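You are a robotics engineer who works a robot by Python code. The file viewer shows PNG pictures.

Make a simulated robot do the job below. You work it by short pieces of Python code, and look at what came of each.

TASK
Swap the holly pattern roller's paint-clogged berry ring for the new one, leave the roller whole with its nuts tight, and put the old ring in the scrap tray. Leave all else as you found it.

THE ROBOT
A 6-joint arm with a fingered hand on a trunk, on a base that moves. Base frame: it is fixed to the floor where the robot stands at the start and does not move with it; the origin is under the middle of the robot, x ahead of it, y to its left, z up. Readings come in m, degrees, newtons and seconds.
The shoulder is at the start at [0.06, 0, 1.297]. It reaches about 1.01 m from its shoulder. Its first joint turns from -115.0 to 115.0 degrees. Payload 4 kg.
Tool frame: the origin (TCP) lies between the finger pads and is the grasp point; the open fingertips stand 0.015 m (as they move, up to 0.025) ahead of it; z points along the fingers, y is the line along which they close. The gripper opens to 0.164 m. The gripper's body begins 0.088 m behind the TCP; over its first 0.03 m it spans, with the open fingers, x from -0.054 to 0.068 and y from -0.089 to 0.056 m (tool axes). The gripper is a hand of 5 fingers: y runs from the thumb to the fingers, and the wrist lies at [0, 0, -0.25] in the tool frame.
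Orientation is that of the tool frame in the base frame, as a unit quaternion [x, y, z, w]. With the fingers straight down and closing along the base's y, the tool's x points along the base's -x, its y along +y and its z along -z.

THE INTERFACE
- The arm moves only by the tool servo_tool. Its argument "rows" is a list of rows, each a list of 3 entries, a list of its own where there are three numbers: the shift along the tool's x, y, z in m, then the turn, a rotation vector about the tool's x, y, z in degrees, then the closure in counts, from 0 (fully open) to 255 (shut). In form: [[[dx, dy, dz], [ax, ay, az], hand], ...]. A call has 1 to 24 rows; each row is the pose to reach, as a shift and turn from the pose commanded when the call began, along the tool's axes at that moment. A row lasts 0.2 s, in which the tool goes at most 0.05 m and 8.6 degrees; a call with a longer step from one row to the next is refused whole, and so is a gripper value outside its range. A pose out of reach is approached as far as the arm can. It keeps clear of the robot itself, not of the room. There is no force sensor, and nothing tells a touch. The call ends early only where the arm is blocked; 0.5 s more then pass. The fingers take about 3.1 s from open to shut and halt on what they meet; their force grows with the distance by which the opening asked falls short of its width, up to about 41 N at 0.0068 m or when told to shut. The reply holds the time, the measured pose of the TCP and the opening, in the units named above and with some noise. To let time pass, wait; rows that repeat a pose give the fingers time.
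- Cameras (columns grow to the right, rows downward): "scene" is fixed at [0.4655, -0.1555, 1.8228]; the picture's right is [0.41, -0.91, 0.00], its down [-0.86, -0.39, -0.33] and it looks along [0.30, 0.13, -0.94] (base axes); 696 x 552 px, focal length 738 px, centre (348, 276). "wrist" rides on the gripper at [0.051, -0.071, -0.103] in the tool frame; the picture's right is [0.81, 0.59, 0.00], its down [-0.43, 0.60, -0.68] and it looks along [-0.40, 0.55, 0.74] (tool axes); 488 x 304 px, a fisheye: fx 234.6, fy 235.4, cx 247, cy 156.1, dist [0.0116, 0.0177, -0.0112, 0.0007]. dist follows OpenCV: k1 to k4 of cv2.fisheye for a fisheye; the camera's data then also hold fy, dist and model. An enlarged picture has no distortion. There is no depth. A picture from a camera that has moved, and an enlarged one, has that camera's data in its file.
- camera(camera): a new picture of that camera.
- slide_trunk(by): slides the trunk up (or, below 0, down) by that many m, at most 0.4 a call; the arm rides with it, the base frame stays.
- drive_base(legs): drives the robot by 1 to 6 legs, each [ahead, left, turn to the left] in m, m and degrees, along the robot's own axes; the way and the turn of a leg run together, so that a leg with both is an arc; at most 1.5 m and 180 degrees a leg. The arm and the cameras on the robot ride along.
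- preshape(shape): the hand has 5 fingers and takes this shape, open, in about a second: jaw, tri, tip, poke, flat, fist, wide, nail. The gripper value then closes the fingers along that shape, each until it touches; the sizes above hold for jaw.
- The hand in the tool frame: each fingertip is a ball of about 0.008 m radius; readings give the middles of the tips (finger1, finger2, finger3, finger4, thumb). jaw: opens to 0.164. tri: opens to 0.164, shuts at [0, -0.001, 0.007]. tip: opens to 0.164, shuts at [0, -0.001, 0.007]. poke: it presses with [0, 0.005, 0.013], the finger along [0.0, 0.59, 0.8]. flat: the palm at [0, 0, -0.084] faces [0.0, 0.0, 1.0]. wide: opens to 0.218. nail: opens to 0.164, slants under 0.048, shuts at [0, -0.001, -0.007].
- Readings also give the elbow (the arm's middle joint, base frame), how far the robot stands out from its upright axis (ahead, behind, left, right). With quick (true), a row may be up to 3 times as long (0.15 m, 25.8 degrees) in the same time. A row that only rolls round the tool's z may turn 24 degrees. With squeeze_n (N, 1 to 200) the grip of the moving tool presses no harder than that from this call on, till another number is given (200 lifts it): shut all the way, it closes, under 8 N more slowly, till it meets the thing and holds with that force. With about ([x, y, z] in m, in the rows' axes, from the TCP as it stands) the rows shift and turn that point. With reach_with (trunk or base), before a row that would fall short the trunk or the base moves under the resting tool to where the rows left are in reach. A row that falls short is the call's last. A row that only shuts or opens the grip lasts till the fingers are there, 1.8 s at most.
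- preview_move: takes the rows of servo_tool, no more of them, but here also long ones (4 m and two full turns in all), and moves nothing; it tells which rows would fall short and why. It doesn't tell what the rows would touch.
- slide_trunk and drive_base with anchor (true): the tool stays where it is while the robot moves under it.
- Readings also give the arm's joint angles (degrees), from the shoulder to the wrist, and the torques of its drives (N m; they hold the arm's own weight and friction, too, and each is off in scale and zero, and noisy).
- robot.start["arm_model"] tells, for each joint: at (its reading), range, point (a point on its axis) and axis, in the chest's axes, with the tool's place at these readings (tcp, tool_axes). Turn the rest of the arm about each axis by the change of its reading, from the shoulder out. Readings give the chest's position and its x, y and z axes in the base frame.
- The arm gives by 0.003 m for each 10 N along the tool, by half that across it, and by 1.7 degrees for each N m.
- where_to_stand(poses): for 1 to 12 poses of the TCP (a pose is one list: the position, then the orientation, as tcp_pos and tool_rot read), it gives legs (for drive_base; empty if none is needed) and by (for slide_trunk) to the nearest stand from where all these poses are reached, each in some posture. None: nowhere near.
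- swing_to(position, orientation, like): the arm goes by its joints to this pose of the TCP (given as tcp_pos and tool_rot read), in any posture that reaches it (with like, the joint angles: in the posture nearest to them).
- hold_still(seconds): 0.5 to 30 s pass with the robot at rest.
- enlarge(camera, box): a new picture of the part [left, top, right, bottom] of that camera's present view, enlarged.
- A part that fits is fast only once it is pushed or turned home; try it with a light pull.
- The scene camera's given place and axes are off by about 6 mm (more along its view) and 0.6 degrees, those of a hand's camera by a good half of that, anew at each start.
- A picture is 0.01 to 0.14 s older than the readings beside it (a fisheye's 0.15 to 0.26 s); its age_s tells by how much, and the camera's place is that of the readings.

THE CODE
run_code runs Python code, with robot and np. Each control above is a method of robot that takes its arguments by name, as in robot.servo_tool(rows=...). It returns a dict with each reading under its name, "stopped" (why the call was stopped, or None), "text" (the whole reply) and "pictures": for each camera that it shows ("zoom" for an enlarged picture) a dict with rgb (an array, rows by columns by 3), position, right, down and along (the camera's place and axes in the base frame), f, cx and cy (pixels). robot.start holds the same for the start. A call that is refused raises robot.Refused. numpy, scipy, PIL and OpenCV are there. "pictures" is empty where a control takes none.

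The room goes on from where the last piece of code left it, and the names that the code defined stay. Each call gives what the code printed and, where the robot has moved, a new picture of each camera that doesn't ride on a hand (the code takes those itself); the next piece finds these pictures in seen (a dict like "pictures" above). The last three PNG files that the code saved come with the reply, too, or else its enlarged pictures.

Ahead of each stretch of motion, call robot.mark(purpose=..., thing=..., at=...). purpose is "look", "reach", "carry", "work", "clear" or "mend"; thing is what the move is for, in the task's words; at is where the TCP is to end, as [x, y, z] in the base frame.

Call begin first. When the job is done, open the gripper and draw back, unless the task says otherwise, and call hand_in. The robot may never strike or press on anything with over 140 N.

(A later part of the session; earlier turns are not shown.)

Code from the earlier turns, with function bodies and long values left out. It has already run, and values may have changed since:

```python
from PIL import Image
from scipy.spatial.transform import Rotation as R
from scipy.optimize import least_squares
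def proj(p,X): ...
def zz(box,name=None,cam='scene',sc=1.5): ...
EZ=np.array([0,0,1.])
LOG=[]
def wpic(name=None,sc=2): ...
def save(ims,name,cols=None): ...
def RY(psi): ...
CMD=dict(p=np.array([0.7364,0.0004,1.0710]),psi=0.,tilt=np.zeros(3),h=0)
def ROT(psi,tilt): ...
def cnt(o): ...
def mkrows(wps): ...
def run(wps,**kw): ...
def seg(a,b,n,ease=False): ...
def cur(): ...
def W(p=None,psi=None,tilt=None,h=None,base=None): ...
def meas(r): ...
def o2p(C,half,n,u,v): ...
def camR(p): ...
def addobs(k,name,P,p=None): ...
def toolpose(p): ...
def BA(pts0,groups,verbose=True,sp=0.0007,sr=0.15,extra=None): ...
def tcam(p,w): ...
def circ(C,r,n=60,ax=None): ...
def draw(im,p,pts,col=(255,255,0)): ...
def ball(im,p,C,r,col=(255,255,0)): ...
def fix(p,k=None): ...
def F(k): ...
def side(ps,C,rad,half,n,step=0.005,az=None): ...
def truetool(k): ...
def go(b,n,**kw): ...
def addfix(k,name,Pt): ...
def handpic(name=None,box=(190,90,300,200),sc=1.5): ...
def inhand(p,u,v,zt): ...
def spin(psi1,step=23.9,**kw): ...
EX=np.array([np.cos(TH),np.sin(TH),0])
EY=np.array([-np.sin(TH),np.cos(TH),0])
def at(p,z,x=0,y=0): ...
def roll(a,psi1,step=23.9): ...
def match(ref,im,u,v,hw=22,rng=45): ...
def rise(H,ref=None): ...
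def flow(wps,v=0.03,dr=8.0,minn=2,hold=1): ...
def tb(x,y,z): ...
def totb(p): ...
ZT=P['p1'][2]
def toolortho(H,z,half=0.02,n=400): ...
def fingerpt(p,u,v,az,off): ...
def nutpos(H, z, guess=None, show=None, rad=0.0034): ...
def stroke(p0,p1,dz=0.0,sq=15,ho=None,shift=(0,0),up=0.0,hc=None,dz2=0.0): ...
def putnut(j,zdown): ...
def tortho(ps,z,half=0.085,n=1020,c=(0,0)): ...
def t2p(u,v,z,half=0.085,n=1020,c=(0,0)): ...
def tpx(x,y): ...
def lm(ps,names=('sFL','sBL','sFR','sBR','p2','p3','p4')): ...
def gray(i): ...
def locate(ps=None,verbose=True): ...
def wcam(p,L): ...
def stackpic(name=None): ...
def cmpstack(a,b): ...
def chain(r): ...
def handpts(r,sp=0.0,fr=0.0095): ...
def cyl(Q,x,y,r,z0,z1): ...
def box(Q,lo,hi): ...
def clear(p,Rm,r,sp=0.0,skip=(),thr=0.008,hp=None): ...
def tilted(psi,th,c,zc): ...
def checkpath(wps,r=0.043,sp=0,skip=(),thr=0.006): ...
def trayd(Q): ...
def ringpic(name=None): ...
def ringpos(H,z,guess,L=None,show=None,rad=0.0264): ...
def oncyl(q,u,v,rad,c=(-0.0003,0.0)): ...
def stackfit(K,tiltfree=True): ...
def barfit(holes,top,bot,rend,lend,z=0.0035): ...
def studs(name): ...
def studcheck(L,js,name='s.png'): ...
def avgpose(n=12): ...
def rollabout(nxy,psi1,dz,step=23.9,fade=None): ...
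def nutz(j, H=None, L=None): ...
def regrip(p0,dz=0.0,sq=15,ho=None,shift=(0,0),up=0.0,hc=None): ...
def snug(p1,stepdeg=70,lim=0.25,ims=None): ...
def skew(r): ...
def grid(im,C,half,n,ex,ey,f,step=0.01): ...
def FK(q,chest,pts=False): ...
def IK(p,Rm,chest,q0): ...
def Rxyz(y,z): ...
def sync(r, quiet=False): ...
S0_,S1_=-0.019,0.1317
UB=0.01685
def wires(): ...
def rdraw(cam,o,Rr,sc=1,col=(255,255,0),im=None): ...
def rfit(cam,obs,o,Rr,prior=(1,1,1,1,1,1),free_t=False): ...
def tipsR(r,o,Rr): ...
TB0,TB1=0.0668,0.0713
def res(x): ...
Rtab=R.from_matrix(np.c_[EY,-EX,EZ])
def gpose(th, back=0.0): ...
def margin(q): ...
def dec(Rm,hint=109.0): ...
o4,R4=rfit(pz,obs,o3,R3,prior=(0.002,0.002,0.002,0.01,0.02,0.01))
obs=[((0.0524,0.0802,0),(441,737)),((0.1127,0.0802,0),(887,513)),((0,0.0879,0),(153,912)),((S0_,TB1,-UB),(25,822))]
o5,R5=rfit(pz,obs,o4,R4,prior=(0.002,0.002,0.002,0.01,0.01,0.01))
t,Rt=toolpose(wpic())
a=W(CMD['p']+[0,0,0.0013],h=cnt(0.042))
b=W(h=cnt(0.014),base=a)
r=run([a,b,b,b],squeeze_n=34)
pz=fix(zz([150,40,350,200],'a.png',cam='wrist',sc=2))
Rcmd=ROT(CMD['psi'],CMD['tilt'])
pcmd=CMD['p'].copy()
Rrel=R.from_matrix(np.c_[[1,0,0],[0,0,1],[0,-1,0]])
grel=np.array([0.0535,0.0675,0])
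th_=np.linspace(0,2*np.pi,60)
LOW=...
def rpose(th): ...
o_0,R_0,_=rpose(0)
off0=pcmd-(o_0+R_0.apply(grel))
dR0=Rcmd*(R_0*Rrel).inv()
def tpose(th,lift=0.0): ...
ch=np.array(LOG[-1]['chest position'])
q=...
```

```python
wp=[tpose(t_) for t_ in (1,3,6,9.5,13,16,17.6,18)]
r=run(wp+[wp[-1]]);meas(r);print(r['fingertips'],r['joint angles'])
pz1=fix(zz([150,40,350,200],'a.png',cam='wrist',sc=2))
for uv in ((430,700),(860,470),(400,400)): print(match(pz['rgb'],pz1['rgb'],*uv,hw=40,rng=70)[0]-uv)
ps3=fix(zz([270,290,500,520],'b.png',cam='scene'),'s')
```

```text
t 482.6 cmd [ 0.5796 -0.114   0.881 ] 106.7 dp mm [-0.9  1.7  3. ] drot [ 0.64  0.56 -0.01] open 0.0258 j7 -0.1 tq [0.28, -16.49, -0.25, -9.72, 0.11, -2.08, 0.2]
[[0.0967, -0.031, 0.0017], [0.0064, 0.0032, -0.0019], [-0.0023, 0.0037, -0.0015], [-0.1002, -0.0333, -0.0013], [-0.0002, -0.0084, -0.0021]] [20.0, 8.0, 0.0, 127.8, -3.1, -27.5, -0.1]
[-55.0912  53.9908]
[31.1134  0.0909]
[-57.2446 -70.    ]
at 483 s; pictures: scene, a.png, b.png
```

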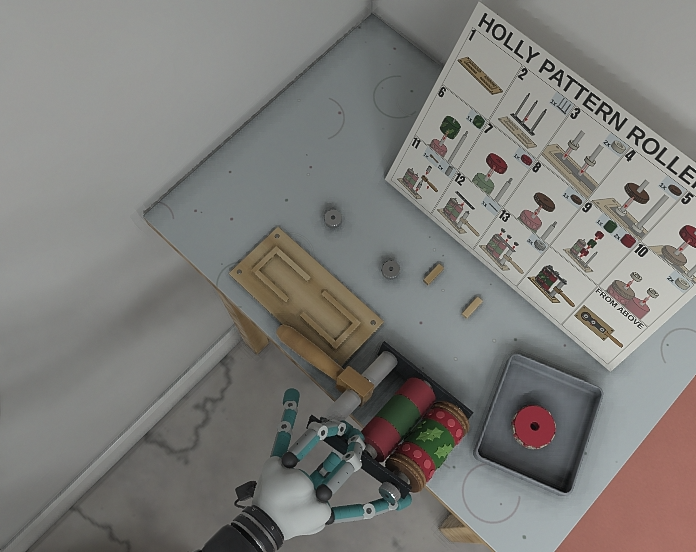

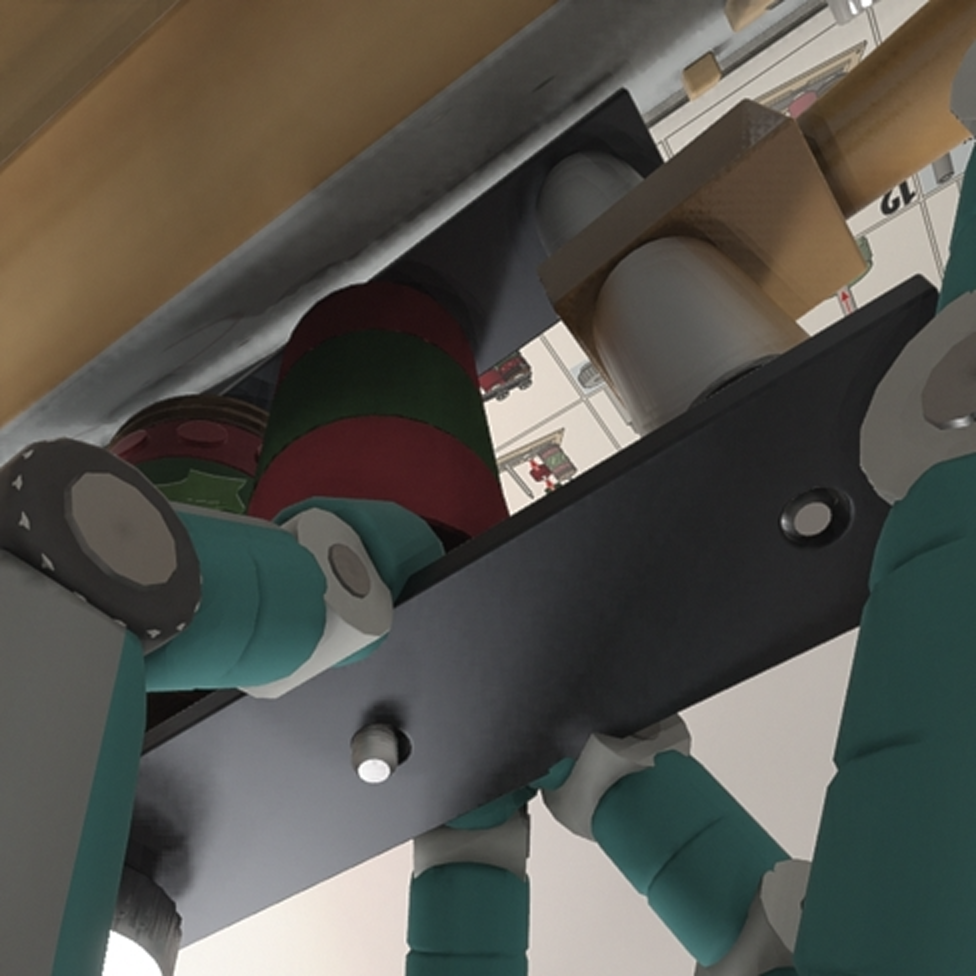

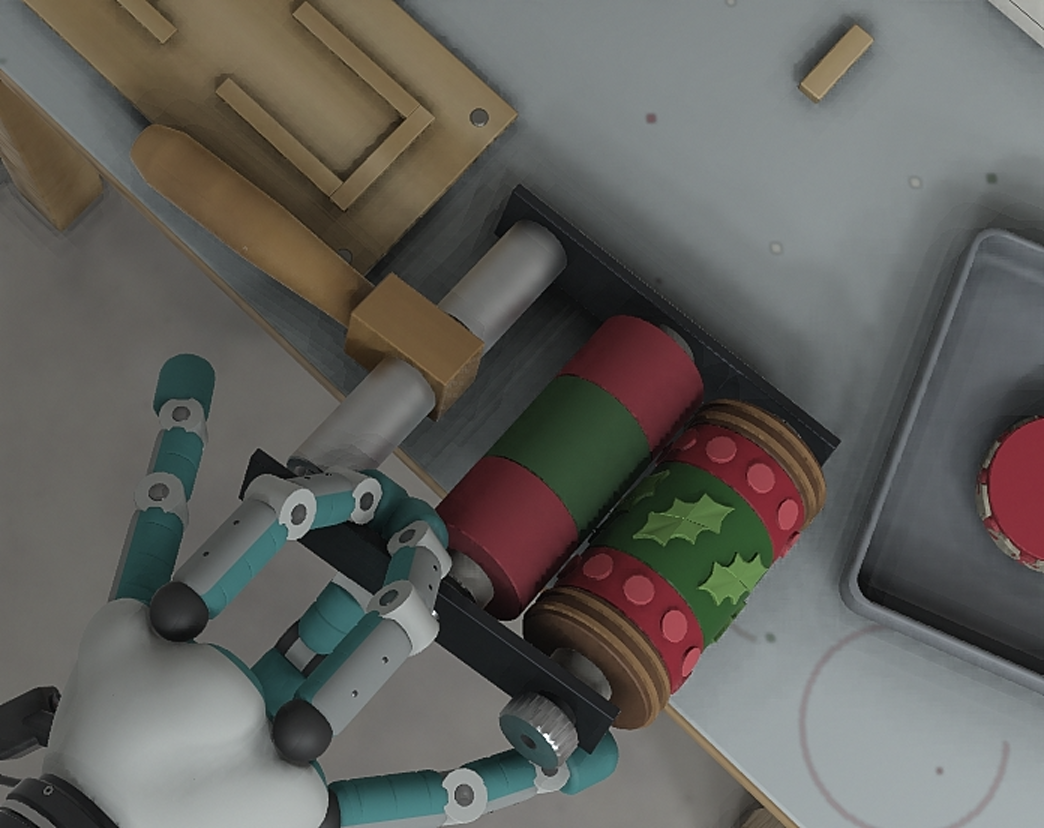

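```python
pz2=fix(zz([150,40,350,200],'a.png',cam='wrist',sc=2))
ps4=fix(zz([270,290,500,520],cam='scene'),'s')
obs=[((S1_,-TB0-0.002,UB),(518,186)),((S0_,-TB0-0.002,UB),(840,441)),((S1_,-TB0,-UB),(496,233)),((0,0.0879,0),(530,740)),((0.258,0,0),(140,142))]
o_,R_,_=rpose(18)
o6,R6=rfit(ps3,obs,o_,R_,prior=(1,1,0.002,0.1,0.05,1))
Image.fromarray(rdraw(ps4,o6,R6)).save('b.png')
for P_ in ((S0_,-TB1,-UB),(S1_,-TB1,-UB),(0,-0.0568,-0.0275),(0.0524,0.069,0)): print(P_,totb(o6+R6.apply(P_)).round(4))
t,Rt=toolpose(wpic());print('tcp in roller',(R6.inv().apply(t-o6)*1000).round(1),'tool turn vs roller',np.degrees(((R6*Rrel).inv()*R.from_matrix(Rt)).as_rotvec()))
```

```text
shift [-10.2632 -23.2602  -1.7857] rot [-3.1728  4.4019  2.5756] dt 3.2699627602410094e-07 cost 34.4 sd [0.4044 0.2947 1.7807]
(-0.019, -0.0713, -0.01685) [ 0.0264 -0.3376  0.8276]
(0.1317, -0.0713, -0.01685) [ 0.0151 -0.1882  0.812 ]
(0, -0.0568, -0.0275) [ 0.0083 -0.3207  0.8192]
(0.0524, 0.069, 0) [-0.11   -0.2712  0.8728]
tcp in roller [81.  63.9 16.3] tool turn vs roller [ 2.5463 -2.1243  4.1644]
at 485 s; pictures: a.png, b.png
```

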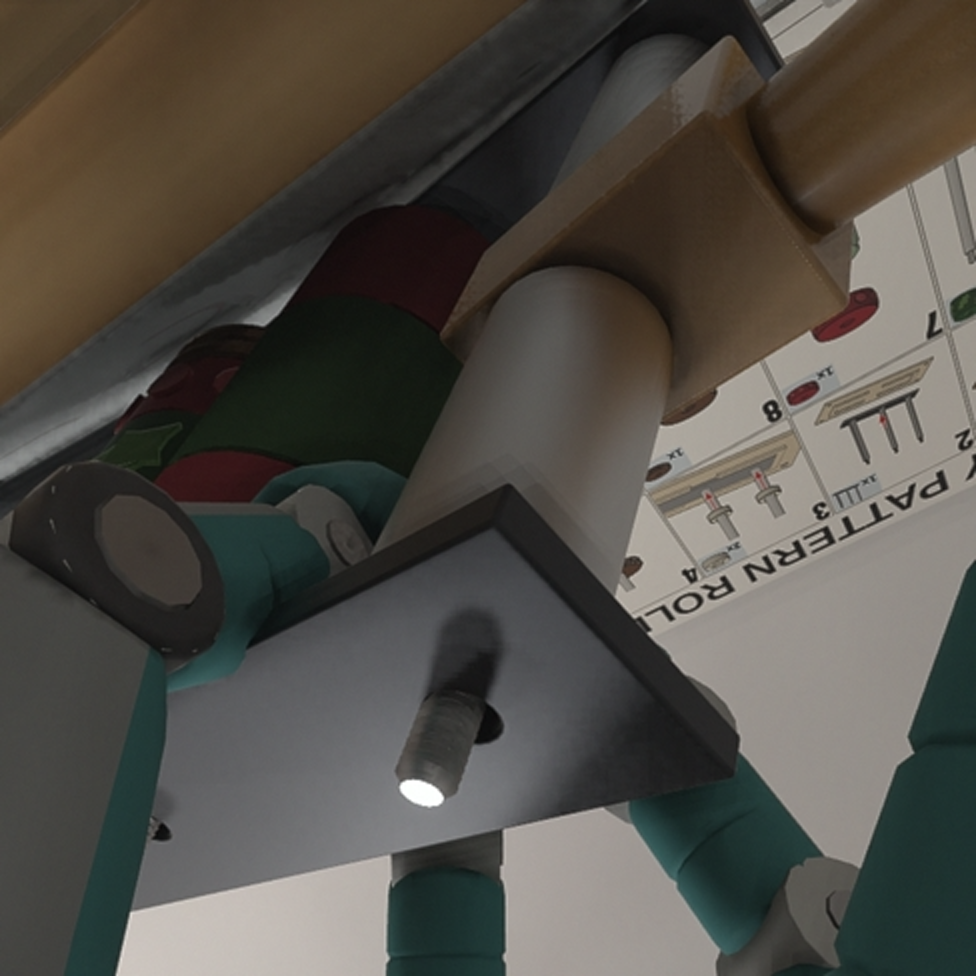

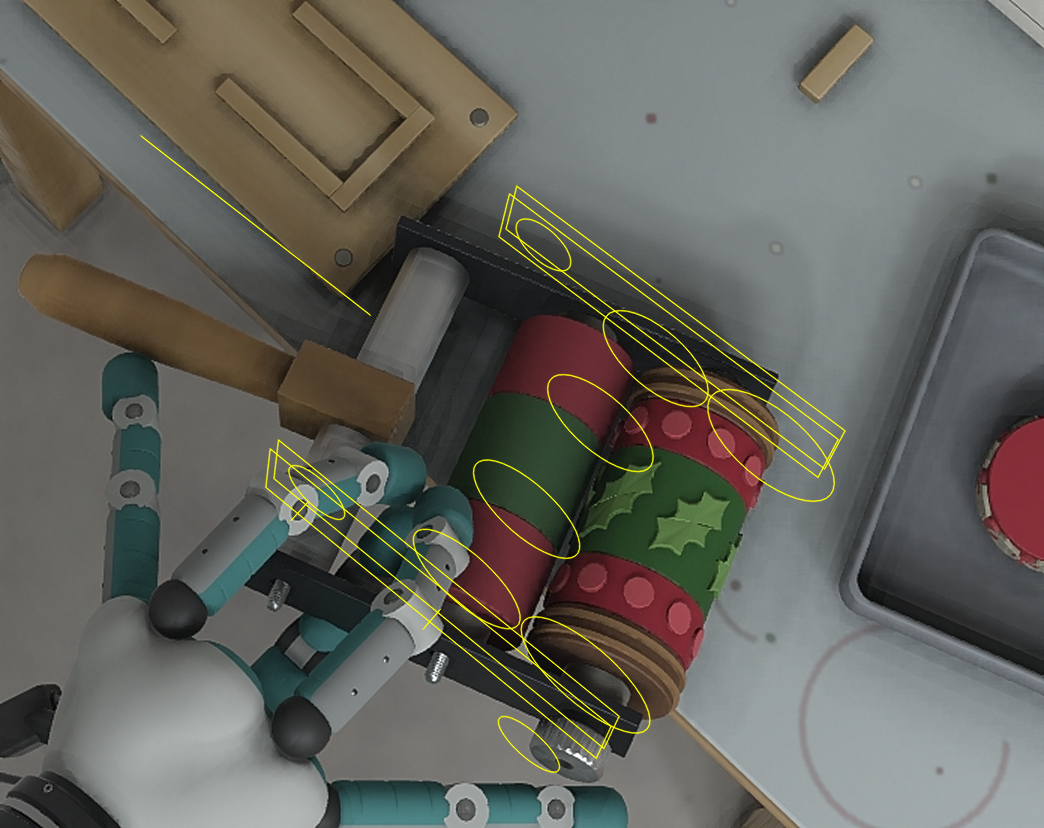

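```python
ps5=fix(zz([270,290,500,520],cam='scene'),'s');pz3=fix(zz([150,40,350,200],'a.png',cam='wrist',sc=2))
for uv in ((410,230),(770,390),(570,750),(45,280)): print(match(ps4['rgb'],ps5['rgb'],*uv,hw=22,rng=22)[0]-uv)
obs=[((S1_,-TB0-0.002,UB),(399,217)),((S0_,-TB0-0.002,UB),(778,376)),((S1_,-TB0,-UB),(393,262)),((0,0.0879,0),(567,760)),((0.258,0,0),(27,275)),((0.0524,0.0802,0),(433,677)),((0.1127,0.0802,0),(274,605))]
o6,R6=rfit(ps4,obs,o6,R6,prior=(1,1,0.003,0.2,0.1,1))
Image.fromarray(rdraw(ps5,o6,R6)).save('b.png')
for P_ in ((S0_,-TB1,-UB),(S1_,-TB1,-UB),(0,-0.0568,-0.0275),(0.0524,0.069,0),(0.056,0,0)): print(P_,totb(o6+R6.apply(P_)).round(4))
t,Rt=toolpose(wpic());print('tcp in roller',(R6.inv().apply(t-o6)*1000).round(1),'tool turn vs roller',np.degrees(((R6*Rrel).inv()*R.from_matrix(Rt)).as_rotvec()))
print(np.c_[EX,EY,EZ].T@R6.as_matrix())
```

```text
[-0.024  -0.0112]
[0.0111 0.0077]
[-0.0045 -0.0034]
[ 0.0363 -0.0023]
shift [ 4.9758 10.3959 -4.1921] rot [-4.5548  3.8185 15.1806] dt 3.872140609636093e-06 cost 34.9 sd [0.3669 0.2344 2.1645]
(-0.019, -0.0713, -0.01685) [ 0.0315 -0.3068  0.8268]
(0.1317, -0.0713, -0.01685) [-0.0199 -0.166   0.8108]
(0, -0.0568, -0.0275) [ 0.0099 -0.2954  0.8175]
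(0.0524, 0.069, 0) [-0.12   -0.2813  0.8651]
(0.056, 0, 0) [-0.0573 -0.2563  0.8502]
tcp in roller [82.6 44.6 28.2] tool turn vs roller [  6.6097 -17.3867   8.2174]
[[-0.341  -0.9259  0.1629]
 [ 0.9341 -0.3141  0.1698]
 [-0.106   0.21    0.9719]]
at 485 s; pictures: a.png, b.png
```

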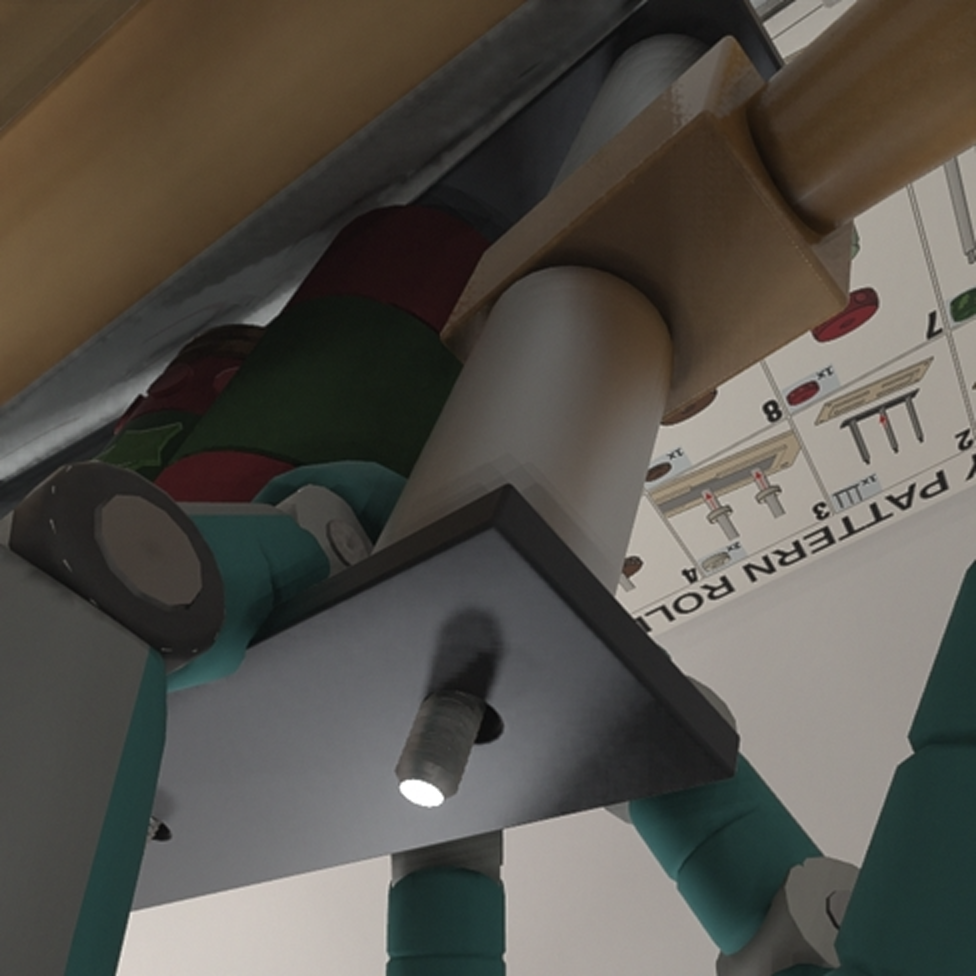

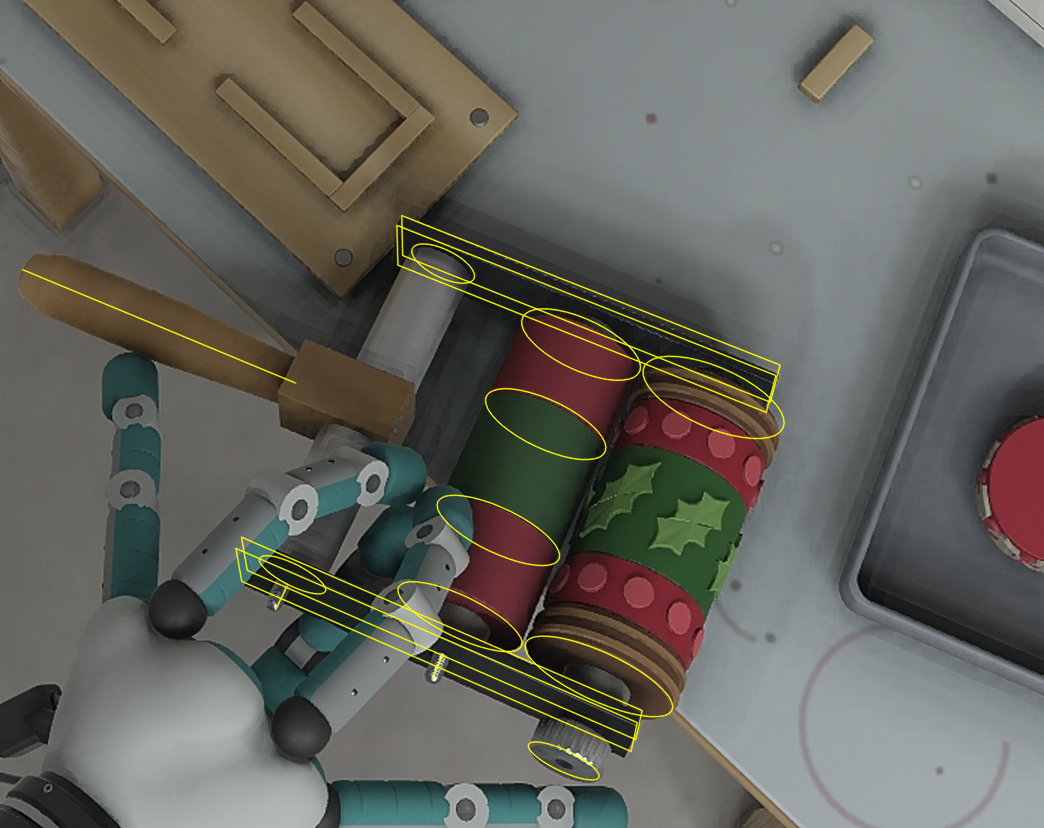

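```python
def rmodel(th,yaw,ph=None):
    Rp=R.from_rotvec(EY*np.radians(th))*Rtab;best=None
    for p_ in (np.linspace(0,6,121) if ph is None else [ph]):
        Rr=Rp*R.from_rotvec([0,np.radians(p_),0]);z=Rr.apply(LOW)[:,2];e=abs(min(z[:60].min(),z[60])-z[62])
        if best is None or e<best[0]-1e-7: best=(e,Rr)
    return R.from_rotvec(EZ*np.radians(yaw))*best[1]
Pm=np.array([a for a,b in obs]);uv=np.array([b for a,b in obs],float)
def build(x):
    Rr=R.from_rotvec(EZ*x[3])*R.from_rotvec(EY*x[2])*Rtab*R.from_rotvec([0,x[4],0]);return tb(x[0],x[1],x[5]),Rr
def res(x):
    o,Rr=build(x);z=(Rr.apply(LOW)+o)[:,2]
    return np.r_[((proj(ps5,Rr.apply(Pm)+o)-uv)/2.5).ravel(),(z[:60].min()-ZT)/0.0007,(z[62]-ZT)/0.0007]
so=least_squares(res,[-0.04,-0.3,0.25,0.33,0.06,0.855],x_scale=0.001);x=so.x;print(so.cost,x[:2],np.degrees(x[2:5]),x[5])
o6,R6=build(x);Image.fromarray(rdraw(ps5,o6,R6)).save('b.png')
tt=t+[-0.0003,-0.0022,0]
grel=R6.inv().apply(tt-o6);print('tcp in roller',grel*1000,np.degrees(((R6*Rrel).inv()*R.from_matrix(Rt)).as_rotvec()))
for P_ in ((S0_,-TB1,-UB),(S1_,-TB1,-UB)): print(totb(o6+R6.apply(P_)).round(4))
im=rdraw(pz3,o6+[0.0003,0.0022,0],R6);Image.fromarray(im).save('a.png')
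```

```text
23.050699178878325 [-0.0387 -0.3093] [12.2048 19.1286  4.3708] 0.8581954742522024
tcp in roller [82.2711 43.2621 23.5177] [  6.2675 -17.8606   6.4903]
[ 0.0307 -0.3067  0.8281]
[-0.0208 -0.1655  0.8169]
at 485 s; pictures: b.png, a.png
```

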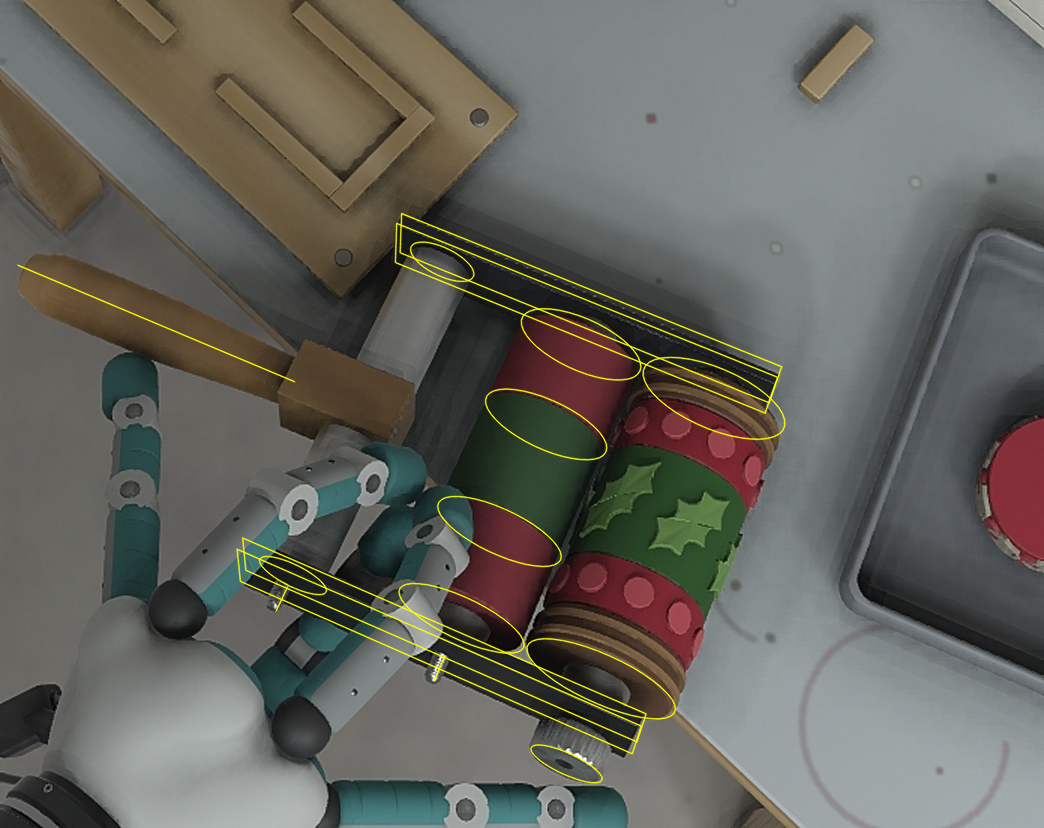

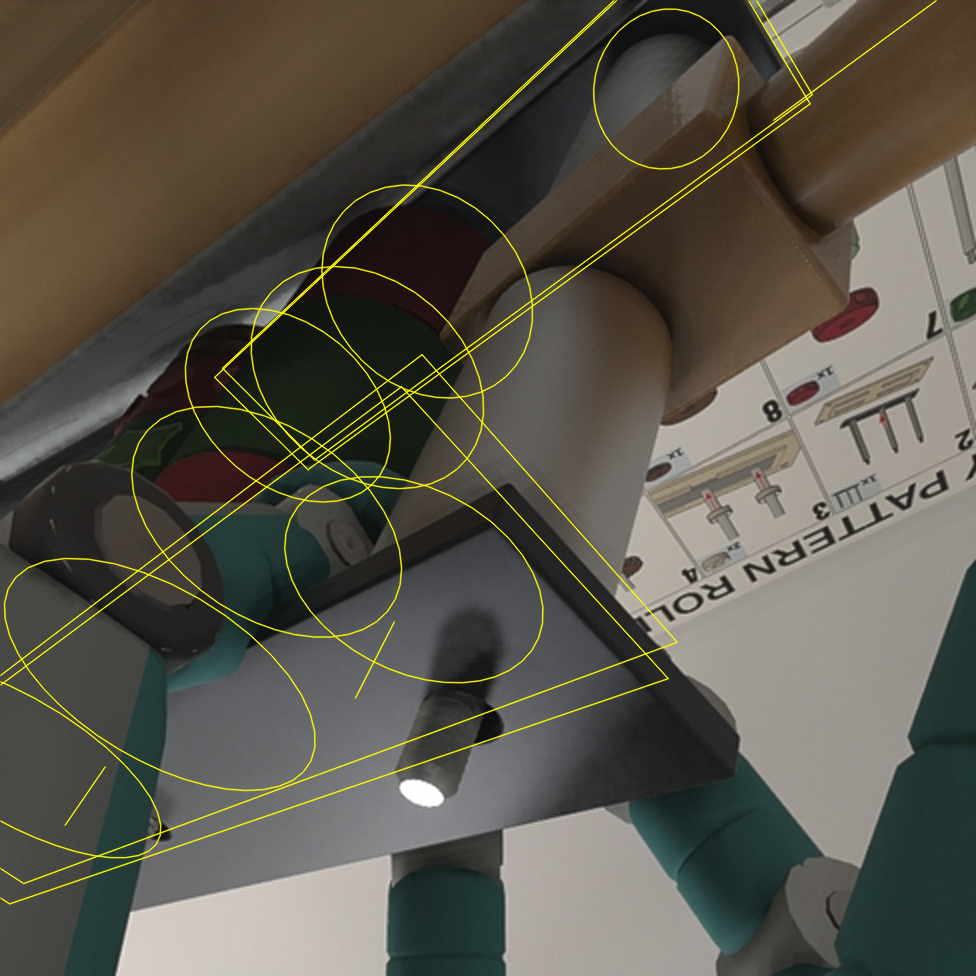

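```python
obsw=[((S1_,TB1,-UB),(490,529)),((S1_,TB0,-UB),(509,484)),((S1_,TB1,UB),(733,777)),((S1_,TB0,UB),(740,736)),((0.1127,0.0802,0),(421,792))]
Pw=np.array([a for a,b in obsw]);uw=np.array([b for a,b in obsw],float)
def res(x):
    o,Rr=build(x);z=(Rr.apply(LOW)+o)[:,2]
    return np.r_[((proj(ps5,Rr.apply(Pm)+o)-uv)/3).ravel(),(z[:60].min()-ZT)/0.001,(z[62]-ZT)/0.001,((proj(pz3,Rr.apply(Pw)+o+x[6:9])-uw)/5).ravel(),(x[6:9]-[0.0003,0.0015,0])/0.001]
so=least_squares(res,np.r_[x[:6],0,0,0],x_scale=0.001,loss='soft_l1');x=so.x;print(so.cost,x[:2],np.degrees(x[2:5]),x[5],x[6:]*1000)
o6,R6=build(x);grel=R6.inv().apply(t-x[6:9]-o6);mis=np.degrees(((R6*Rrel).inv()*R.from_matrix(Rt)).as_rotvec());print('tcp in roller',grel*1000,mis)
Image.fromarray(rdraw(pz3,o6+x[6:9],R6)).save('a.png')
TH0,YAW=np.degrees(x[2]),np.degrees(x[3]);E0=o6+R6.apply([0.083,-TB1,-UB]);SH=np.array(LOG[-1]['chest position'])+[0.058,-0.001,0]
p18=CMD['p'].copy();R18=ROT(CMD['psi'],CMD['tilt'])
def rpose2(th):
    Rr=rmodel(th,YAW);o=E0-Rr.apply([0.083,-TB1,-UB]);o[2]=ZT-Rr.apply(LOW)[:,2].min();return o,Rr
def tp2(th,first=False):
    o,Rr=rpose2(th);k=np.clip((th-TH0)/25,0,1);k2=np.clip((th-65)/25,0,1)
    g=grel*[1,1,1-k2]+[0,0,0.002*k2];p=o+Rr.apply(g)
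    d=p-SH;d[2]=0;d/=np.linalg.norm(d);pt=np.radians(th+(18-TH0)*(1-k));z=d*np.cos(pt)-EZ*np.sin(pt)
    xx=Rr.apply([1,0,0]);xx-=z*(xx@z);xx/=np.linalg.norm(xx);Rm=R.from_matrix(np.c_[xx,np.cross(z,xx),z])
    if first: return p,Rm
    p=p+OFF2*(1-k)+k*np.array([0.0012,-0.001,0.0]);Rm=Rm*R.from_rotvec(DR2*(1-k))
    ps_,tl_=dec(Rm,100);return W(p,psi=ps_,tilt=tl_)
p_,R_=tp2(TH0,True);OFF2=p18-p_;DR2=(R_.inv()*R18).as_rotvec();print(OFF2*1000,np.degrees(DR2))
ch=np.array(LOG[-1]['chest position']);q=np.array(LOG[-1]['joint angles'])
for t_ in (TH0,22,27,30,33,36,40,48,56,62):
    k=tp2(t_);q,cst=IK(k[0],ROT(k[1],k[2]),ch,q);print(round(t_),totb(k[0]),round(k[1]),q,cst)
print(totb(tp2(90)[0]),tp2(90)[1])
```

```text
14.612446413777539 [-0.0398 -0.3094] [15.4281 19.0422  2.8382] 0.8604083759526985 [-0.7061  2.3863  1.9425]
tcp in roller [82.587  41.1862 15.3377] [  2.8253 -17.8621   5.4561]
[ 1.3096  0.3875 -0.688 ] [-0.2424  0.3716  6.6297]
15 [-0.1005 -0.2418  0.881 ] 107 [ 19.9   9.2   0.  127.6  -1.  -28.9  -1.9] 0.0
22 [-0.0931 -0.2401  0.8915] 104 [ 19.7   7.7   0.  123.3  -1.2 -17.1  -4.4] 0.0
27 [-0.0866 -0.2386  0.8988] 102 [ 19.5   7.5   0.  119.3  -1.7  -8.4  -5.7] 0.0
30 [-0.0824 -0.2376  0.903 ] 101 [ 19.4   7.7   0.  116.6  -3.4  -3.3  -5.2] 0.0
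33 [-0.0781 -0.2365  0.9068] 100 [ 19.2   8.2   0.  113.8   4.3   1.8 -13.9] 0.0
36 [-0.0735 -0.2354  0.9105] 99 [ 19.1   9.    0.  110.8   0.6   6.7 -11.1] 0.0
40 [-0.0671 -0.2335  0.9153] 97 [ 18.9  10.3   0.  106.4  -0.   13.3 -12.3] 0.0
48 [-0.0538 -0.2289  0.9235] 95 [ 18.5  14.4   0.   96.2  -0.1  27.4 -13.9] 0.0
56 [-0.0395 -0.2239  0.9296] 93 [ 18.1  20.2   0.   84.4  -0.1  41.5 -15.1] 0.0
62 [-0.0283 -0.2201  0.9328] 92 [ 17.8  25.7   0.   74.1  -0.1  52.2 -15.8] 0.0
[ 0.0126 -0.206   0.9309] 90.0939068693627
at 485 s; pictures: a.png
```

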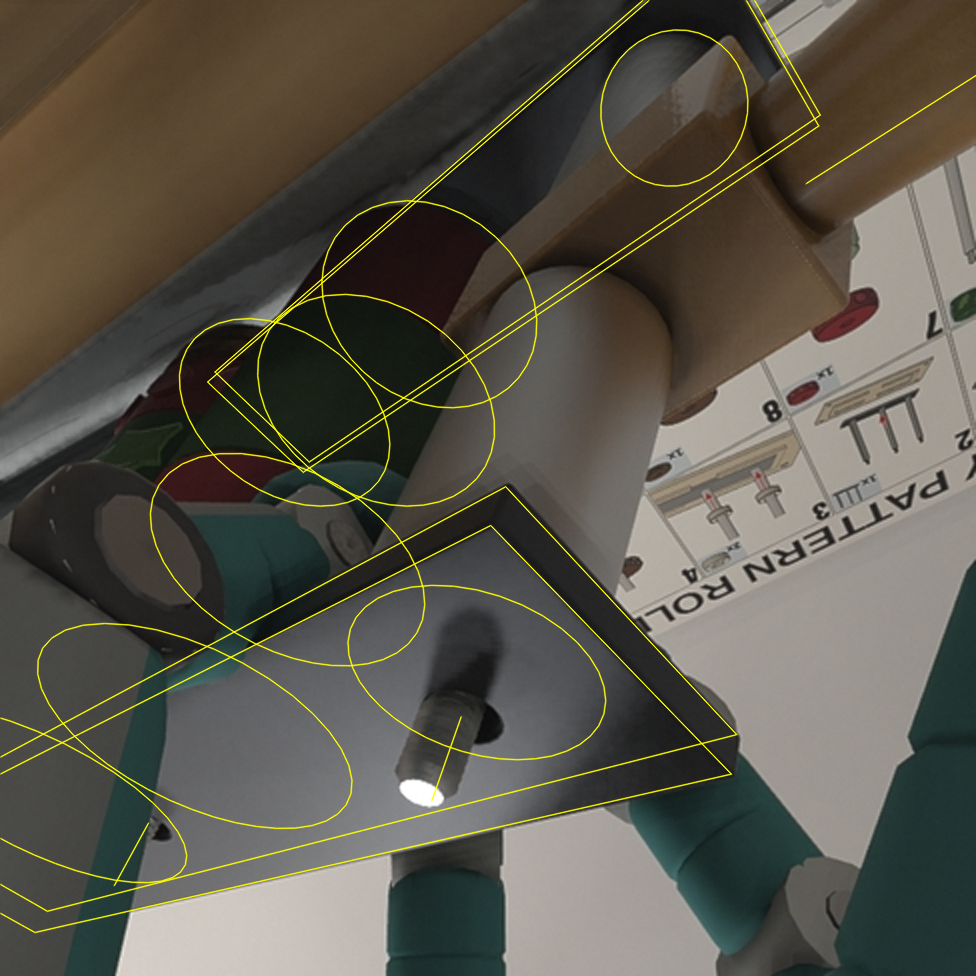

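```python
wp=[tp2(t_) for t_ in (16.5,19,22.5,26.5,30.5,34.5,38.5,42.5,46.5,50,53,55.2,56)]
r=run(wp+[wp[-1]]);meas(r);print(r['fingertips'],r['joint angles'])
pz4=fix(zz([150,40,350,200],'a.png',cam='wrist',sc=2))
ps6=fix(zz([270,270,500,500],cam='scene'),'s');Image.fromarray(rdraw(ps6,*rpose2(56))).save('b.png')
```

```text
t 488.1 cmd [ 0.6432 -0.1172  0.9296] 93.0 dp mm [-2.3  2.6  0.8] drot [-0.26 -0.16 -0.25] open 0.0151 j7 -15.4 tq [0.55, -21.87, -0.21, -11.06, -0.19, -1.22, -0.05]
[[0.1136, -0.0355, -0.0112], [0.0092, 0.0127, 0.0062], [-0.0088, 0.0116, 0.0058], [-0.1133, -0.0356, -0.0106], [-0.0003, -0.0146, 0.0055]] [17.9, 19.2, 0.0, 85.3, 0.0, 41.1, -15.4]
at 488 s; pictures: scene, a.png, b.png
```

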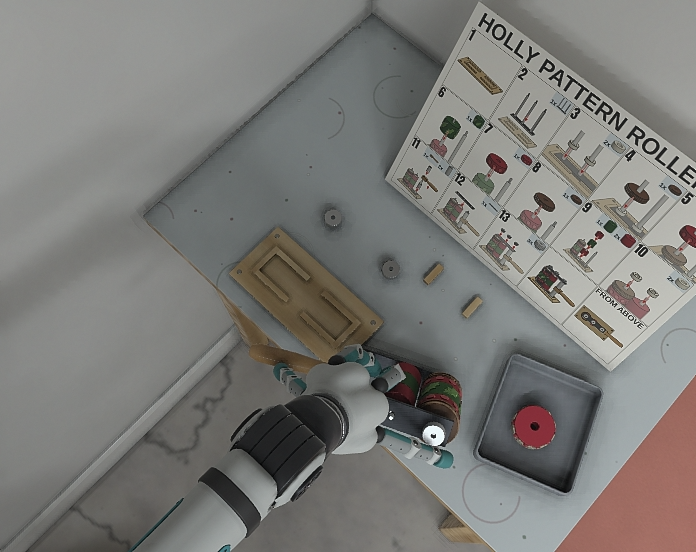

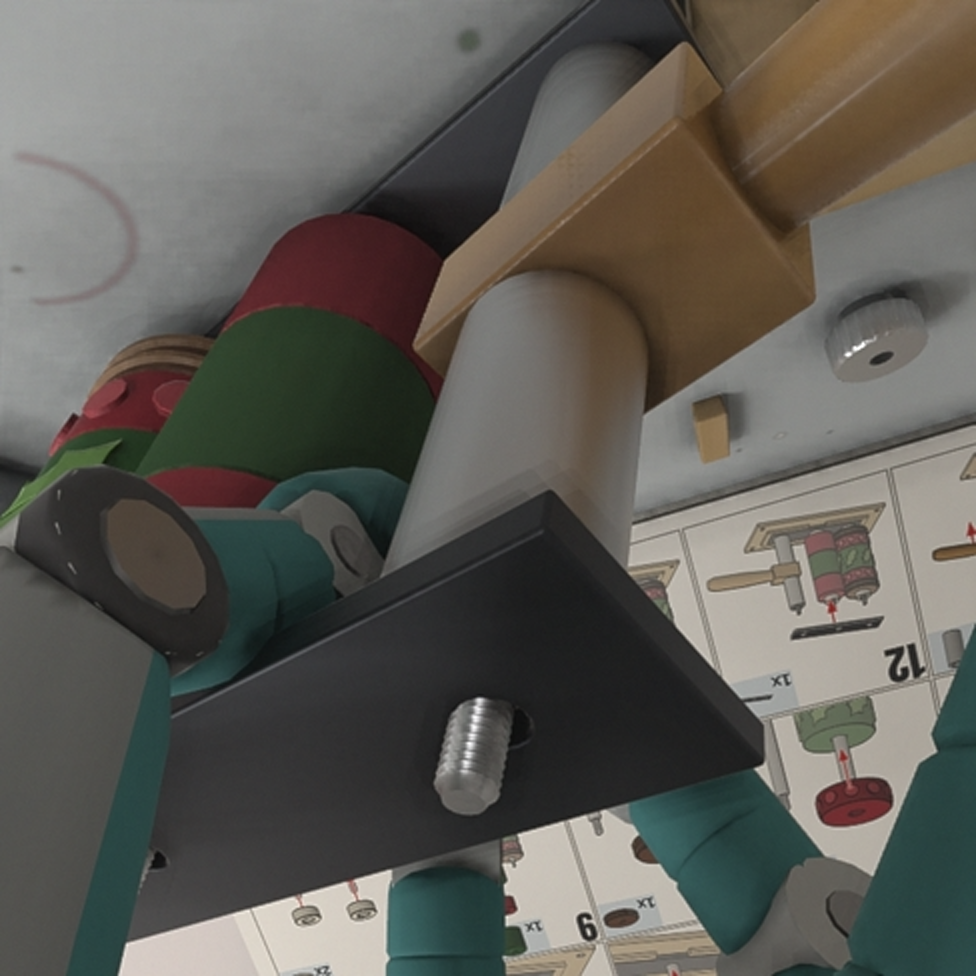

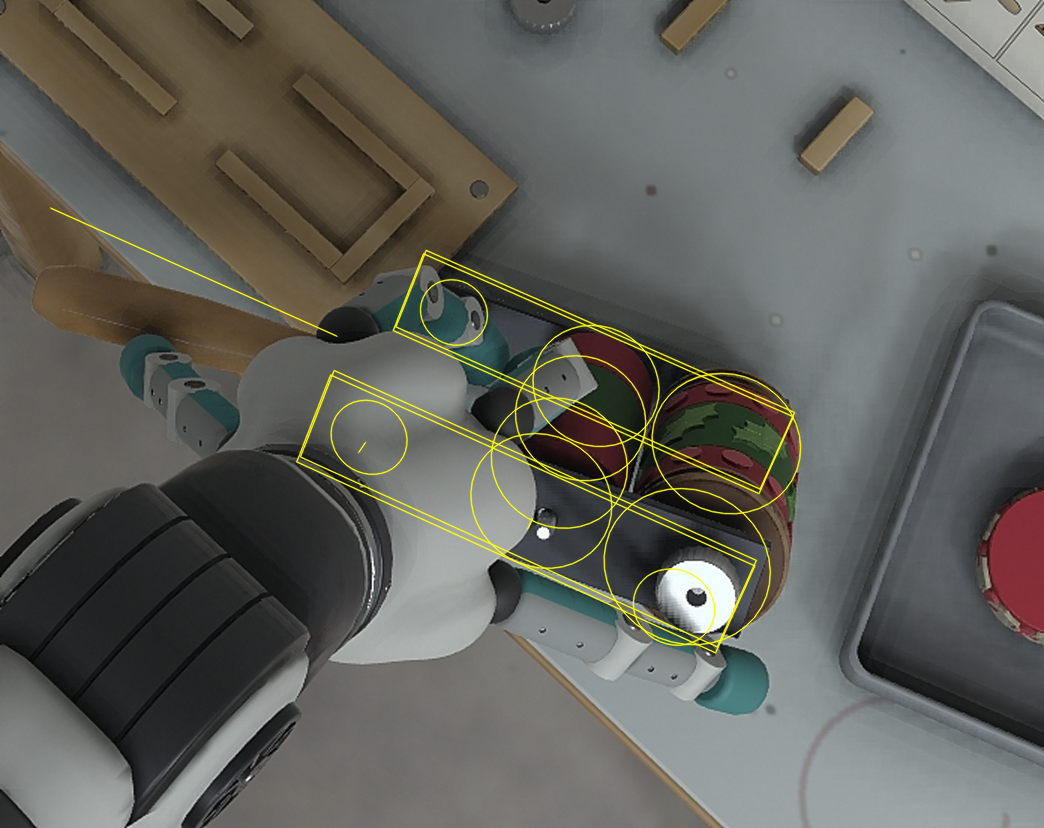

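```python
r=robot.slide_trunk(by=0.21,anchor=True);sync(r);print(np.array(r['tcp_pos'])-CMD['p'])
pa=fix(zz([150,40,350,200],cam='wrist',sc=1.5))
assert r['stopped'] is None
r=robot.drive_base(legs=[[0.189,-0.0646,0]],anchor=True);sync(r);print(np.array(r['tcp_pos'])-CMD['p'])
pb=fix(zz([150,40,350,200],cam='wrist',sc=1.5));save([pa['rgb'],pb['rgb']],'a.png')
ps6=fix(zz([270,270,500,500],cam='scene'),'s');Image.fromarray(rdraw(ps6,*rpose2(56))).save('b.png')
```

```text
None t 491.8 tcp [0.6424, -0.1156, 0.9298] drot [-0.19 -0.04 -0.39] base [-0.0813, 0.1023, -0.3] chest [-0.0787, 0.1027, 1.0899] [18.0, 31.9, 0.0, 98.2, 0.2, 15.5, -15.6]
[-0.0008  0.0016  0.0002]
None t 496.1 tcp [0.64, -0.1151, 0.9316] drot [-0.44  0.02 -0.27] base [0.1041, 0.0392, -0.2] chest [0.1071, 0.0367, 1.0895] [17.4, 6.4, 0.0, 136.1, -4.6, 3.1, -10.4]
[-0.0032  0.0021  0.002 ]
at 496 s; pictures: scene, a.png, b.png
```

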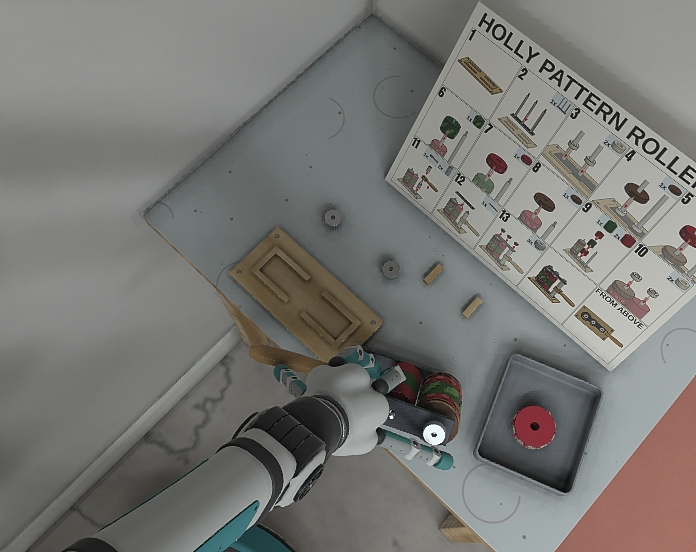

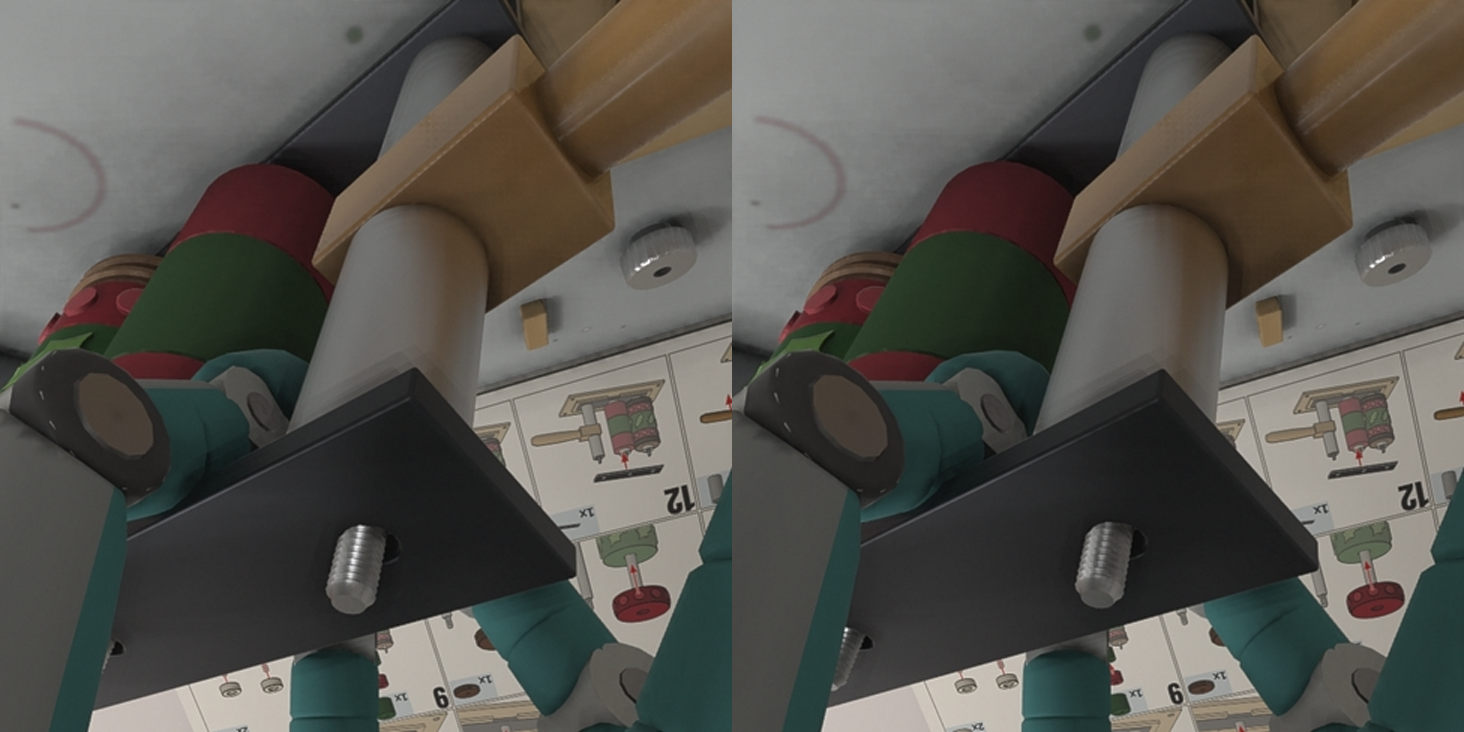

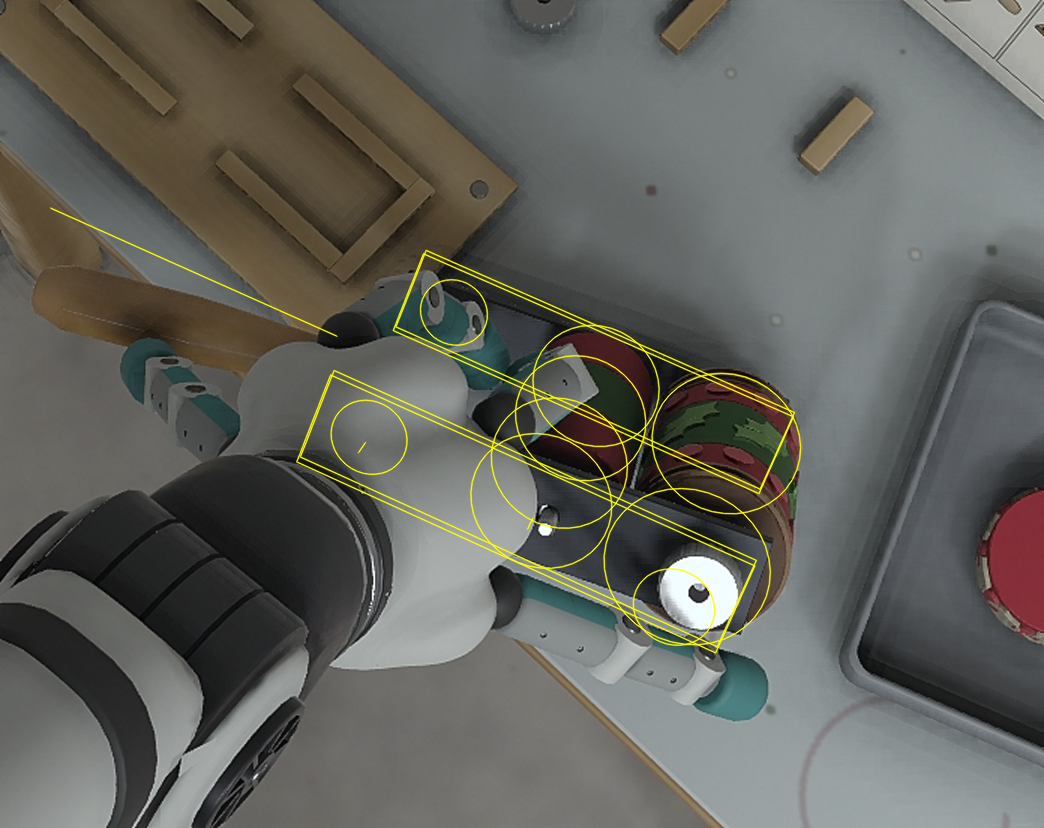

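```python
obs=[((0,0.0879,0),(698,593)),((0.0524,0.0802,0),(545,528)),((S0_,TB1,UB),(771,545))]
obsw=[((S1_,TB1,-UB),(428,401)),((S1_,TB1,UB),(585,570)),((0.1127,0.0802,0),(366,594))]
def jointfit(sc,obs,wc,obsw,x0,zc=None,sw=5):
    Pm=np.array([a for a,b in obs]);uv=np.array([b for a,b in obs],float);Pw=np.array([a for a,b in obsw]).reshape(-1,3);uw=np.array([b for a,b in obsw],float).reshape(-1,2)
    def res(x):
        o,Rr=build(x);e=list(((proj(sc,Rr.apply(Pm)+o)-uv)/3).ravel())+list((x[6:9]-[0,0.002,0.001])/0.0015)
        if len(Pw): e+=list(((proj(wc,Rr.apply(Pw)+o+x[6:9])-uw)/sw).ravel())
        if zc: e+=list(zc(o,Rr))
        return np.array(e)
    so=least_squares(res,x0,x_scale=0.001,loss='soft_l1');x=so.x;print('cost %.1f'%so.cost,x[:2],'th,yaw,ph',np.degrees(x[2:5]).round(2),'z',x[5].round(4),'cam off',(x[6:]*1000).round(1));return x
zc=lambda o,Rr:((Rr.apply(LOW[[60,62]])+o)[:,2]-ZT)/0.001
x=jointfit(ps6,obs,pb,obsw,np.r_[-0.0,-0.3,1.0,0.38,0,0.885,0,0,0],zc)
o7,R7=build(x);t,Rt=toolpose(wpic());print(R7.inv().apply(t-x[6:9]-o7)*1000)
for P_ in ((S0_,-TB1,-UB),(S1_,-TB1,-UB)): print(totb(o7+R7.apply(P_)).round(4))
Image.fromarray(rdraw(ps6,o7,R7)).save('b.png');Image.fromarray(rdraw(pb,o7+x[6:9],R7)).save('a.png')
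```

```text
cost 1.9 [-0.0005 -0.2974] th,yaw,ph [58.14 24.44 -0.5 ] z 0.8877 cam off [-0.   1.9  1.5]
[83.3039 41.653  13.9945]
[ 0.0284 -0.3049  0.8181]
[-0.0329 -0.1673  0.8188]
at 496 s; pictures: b.png, a.png
```

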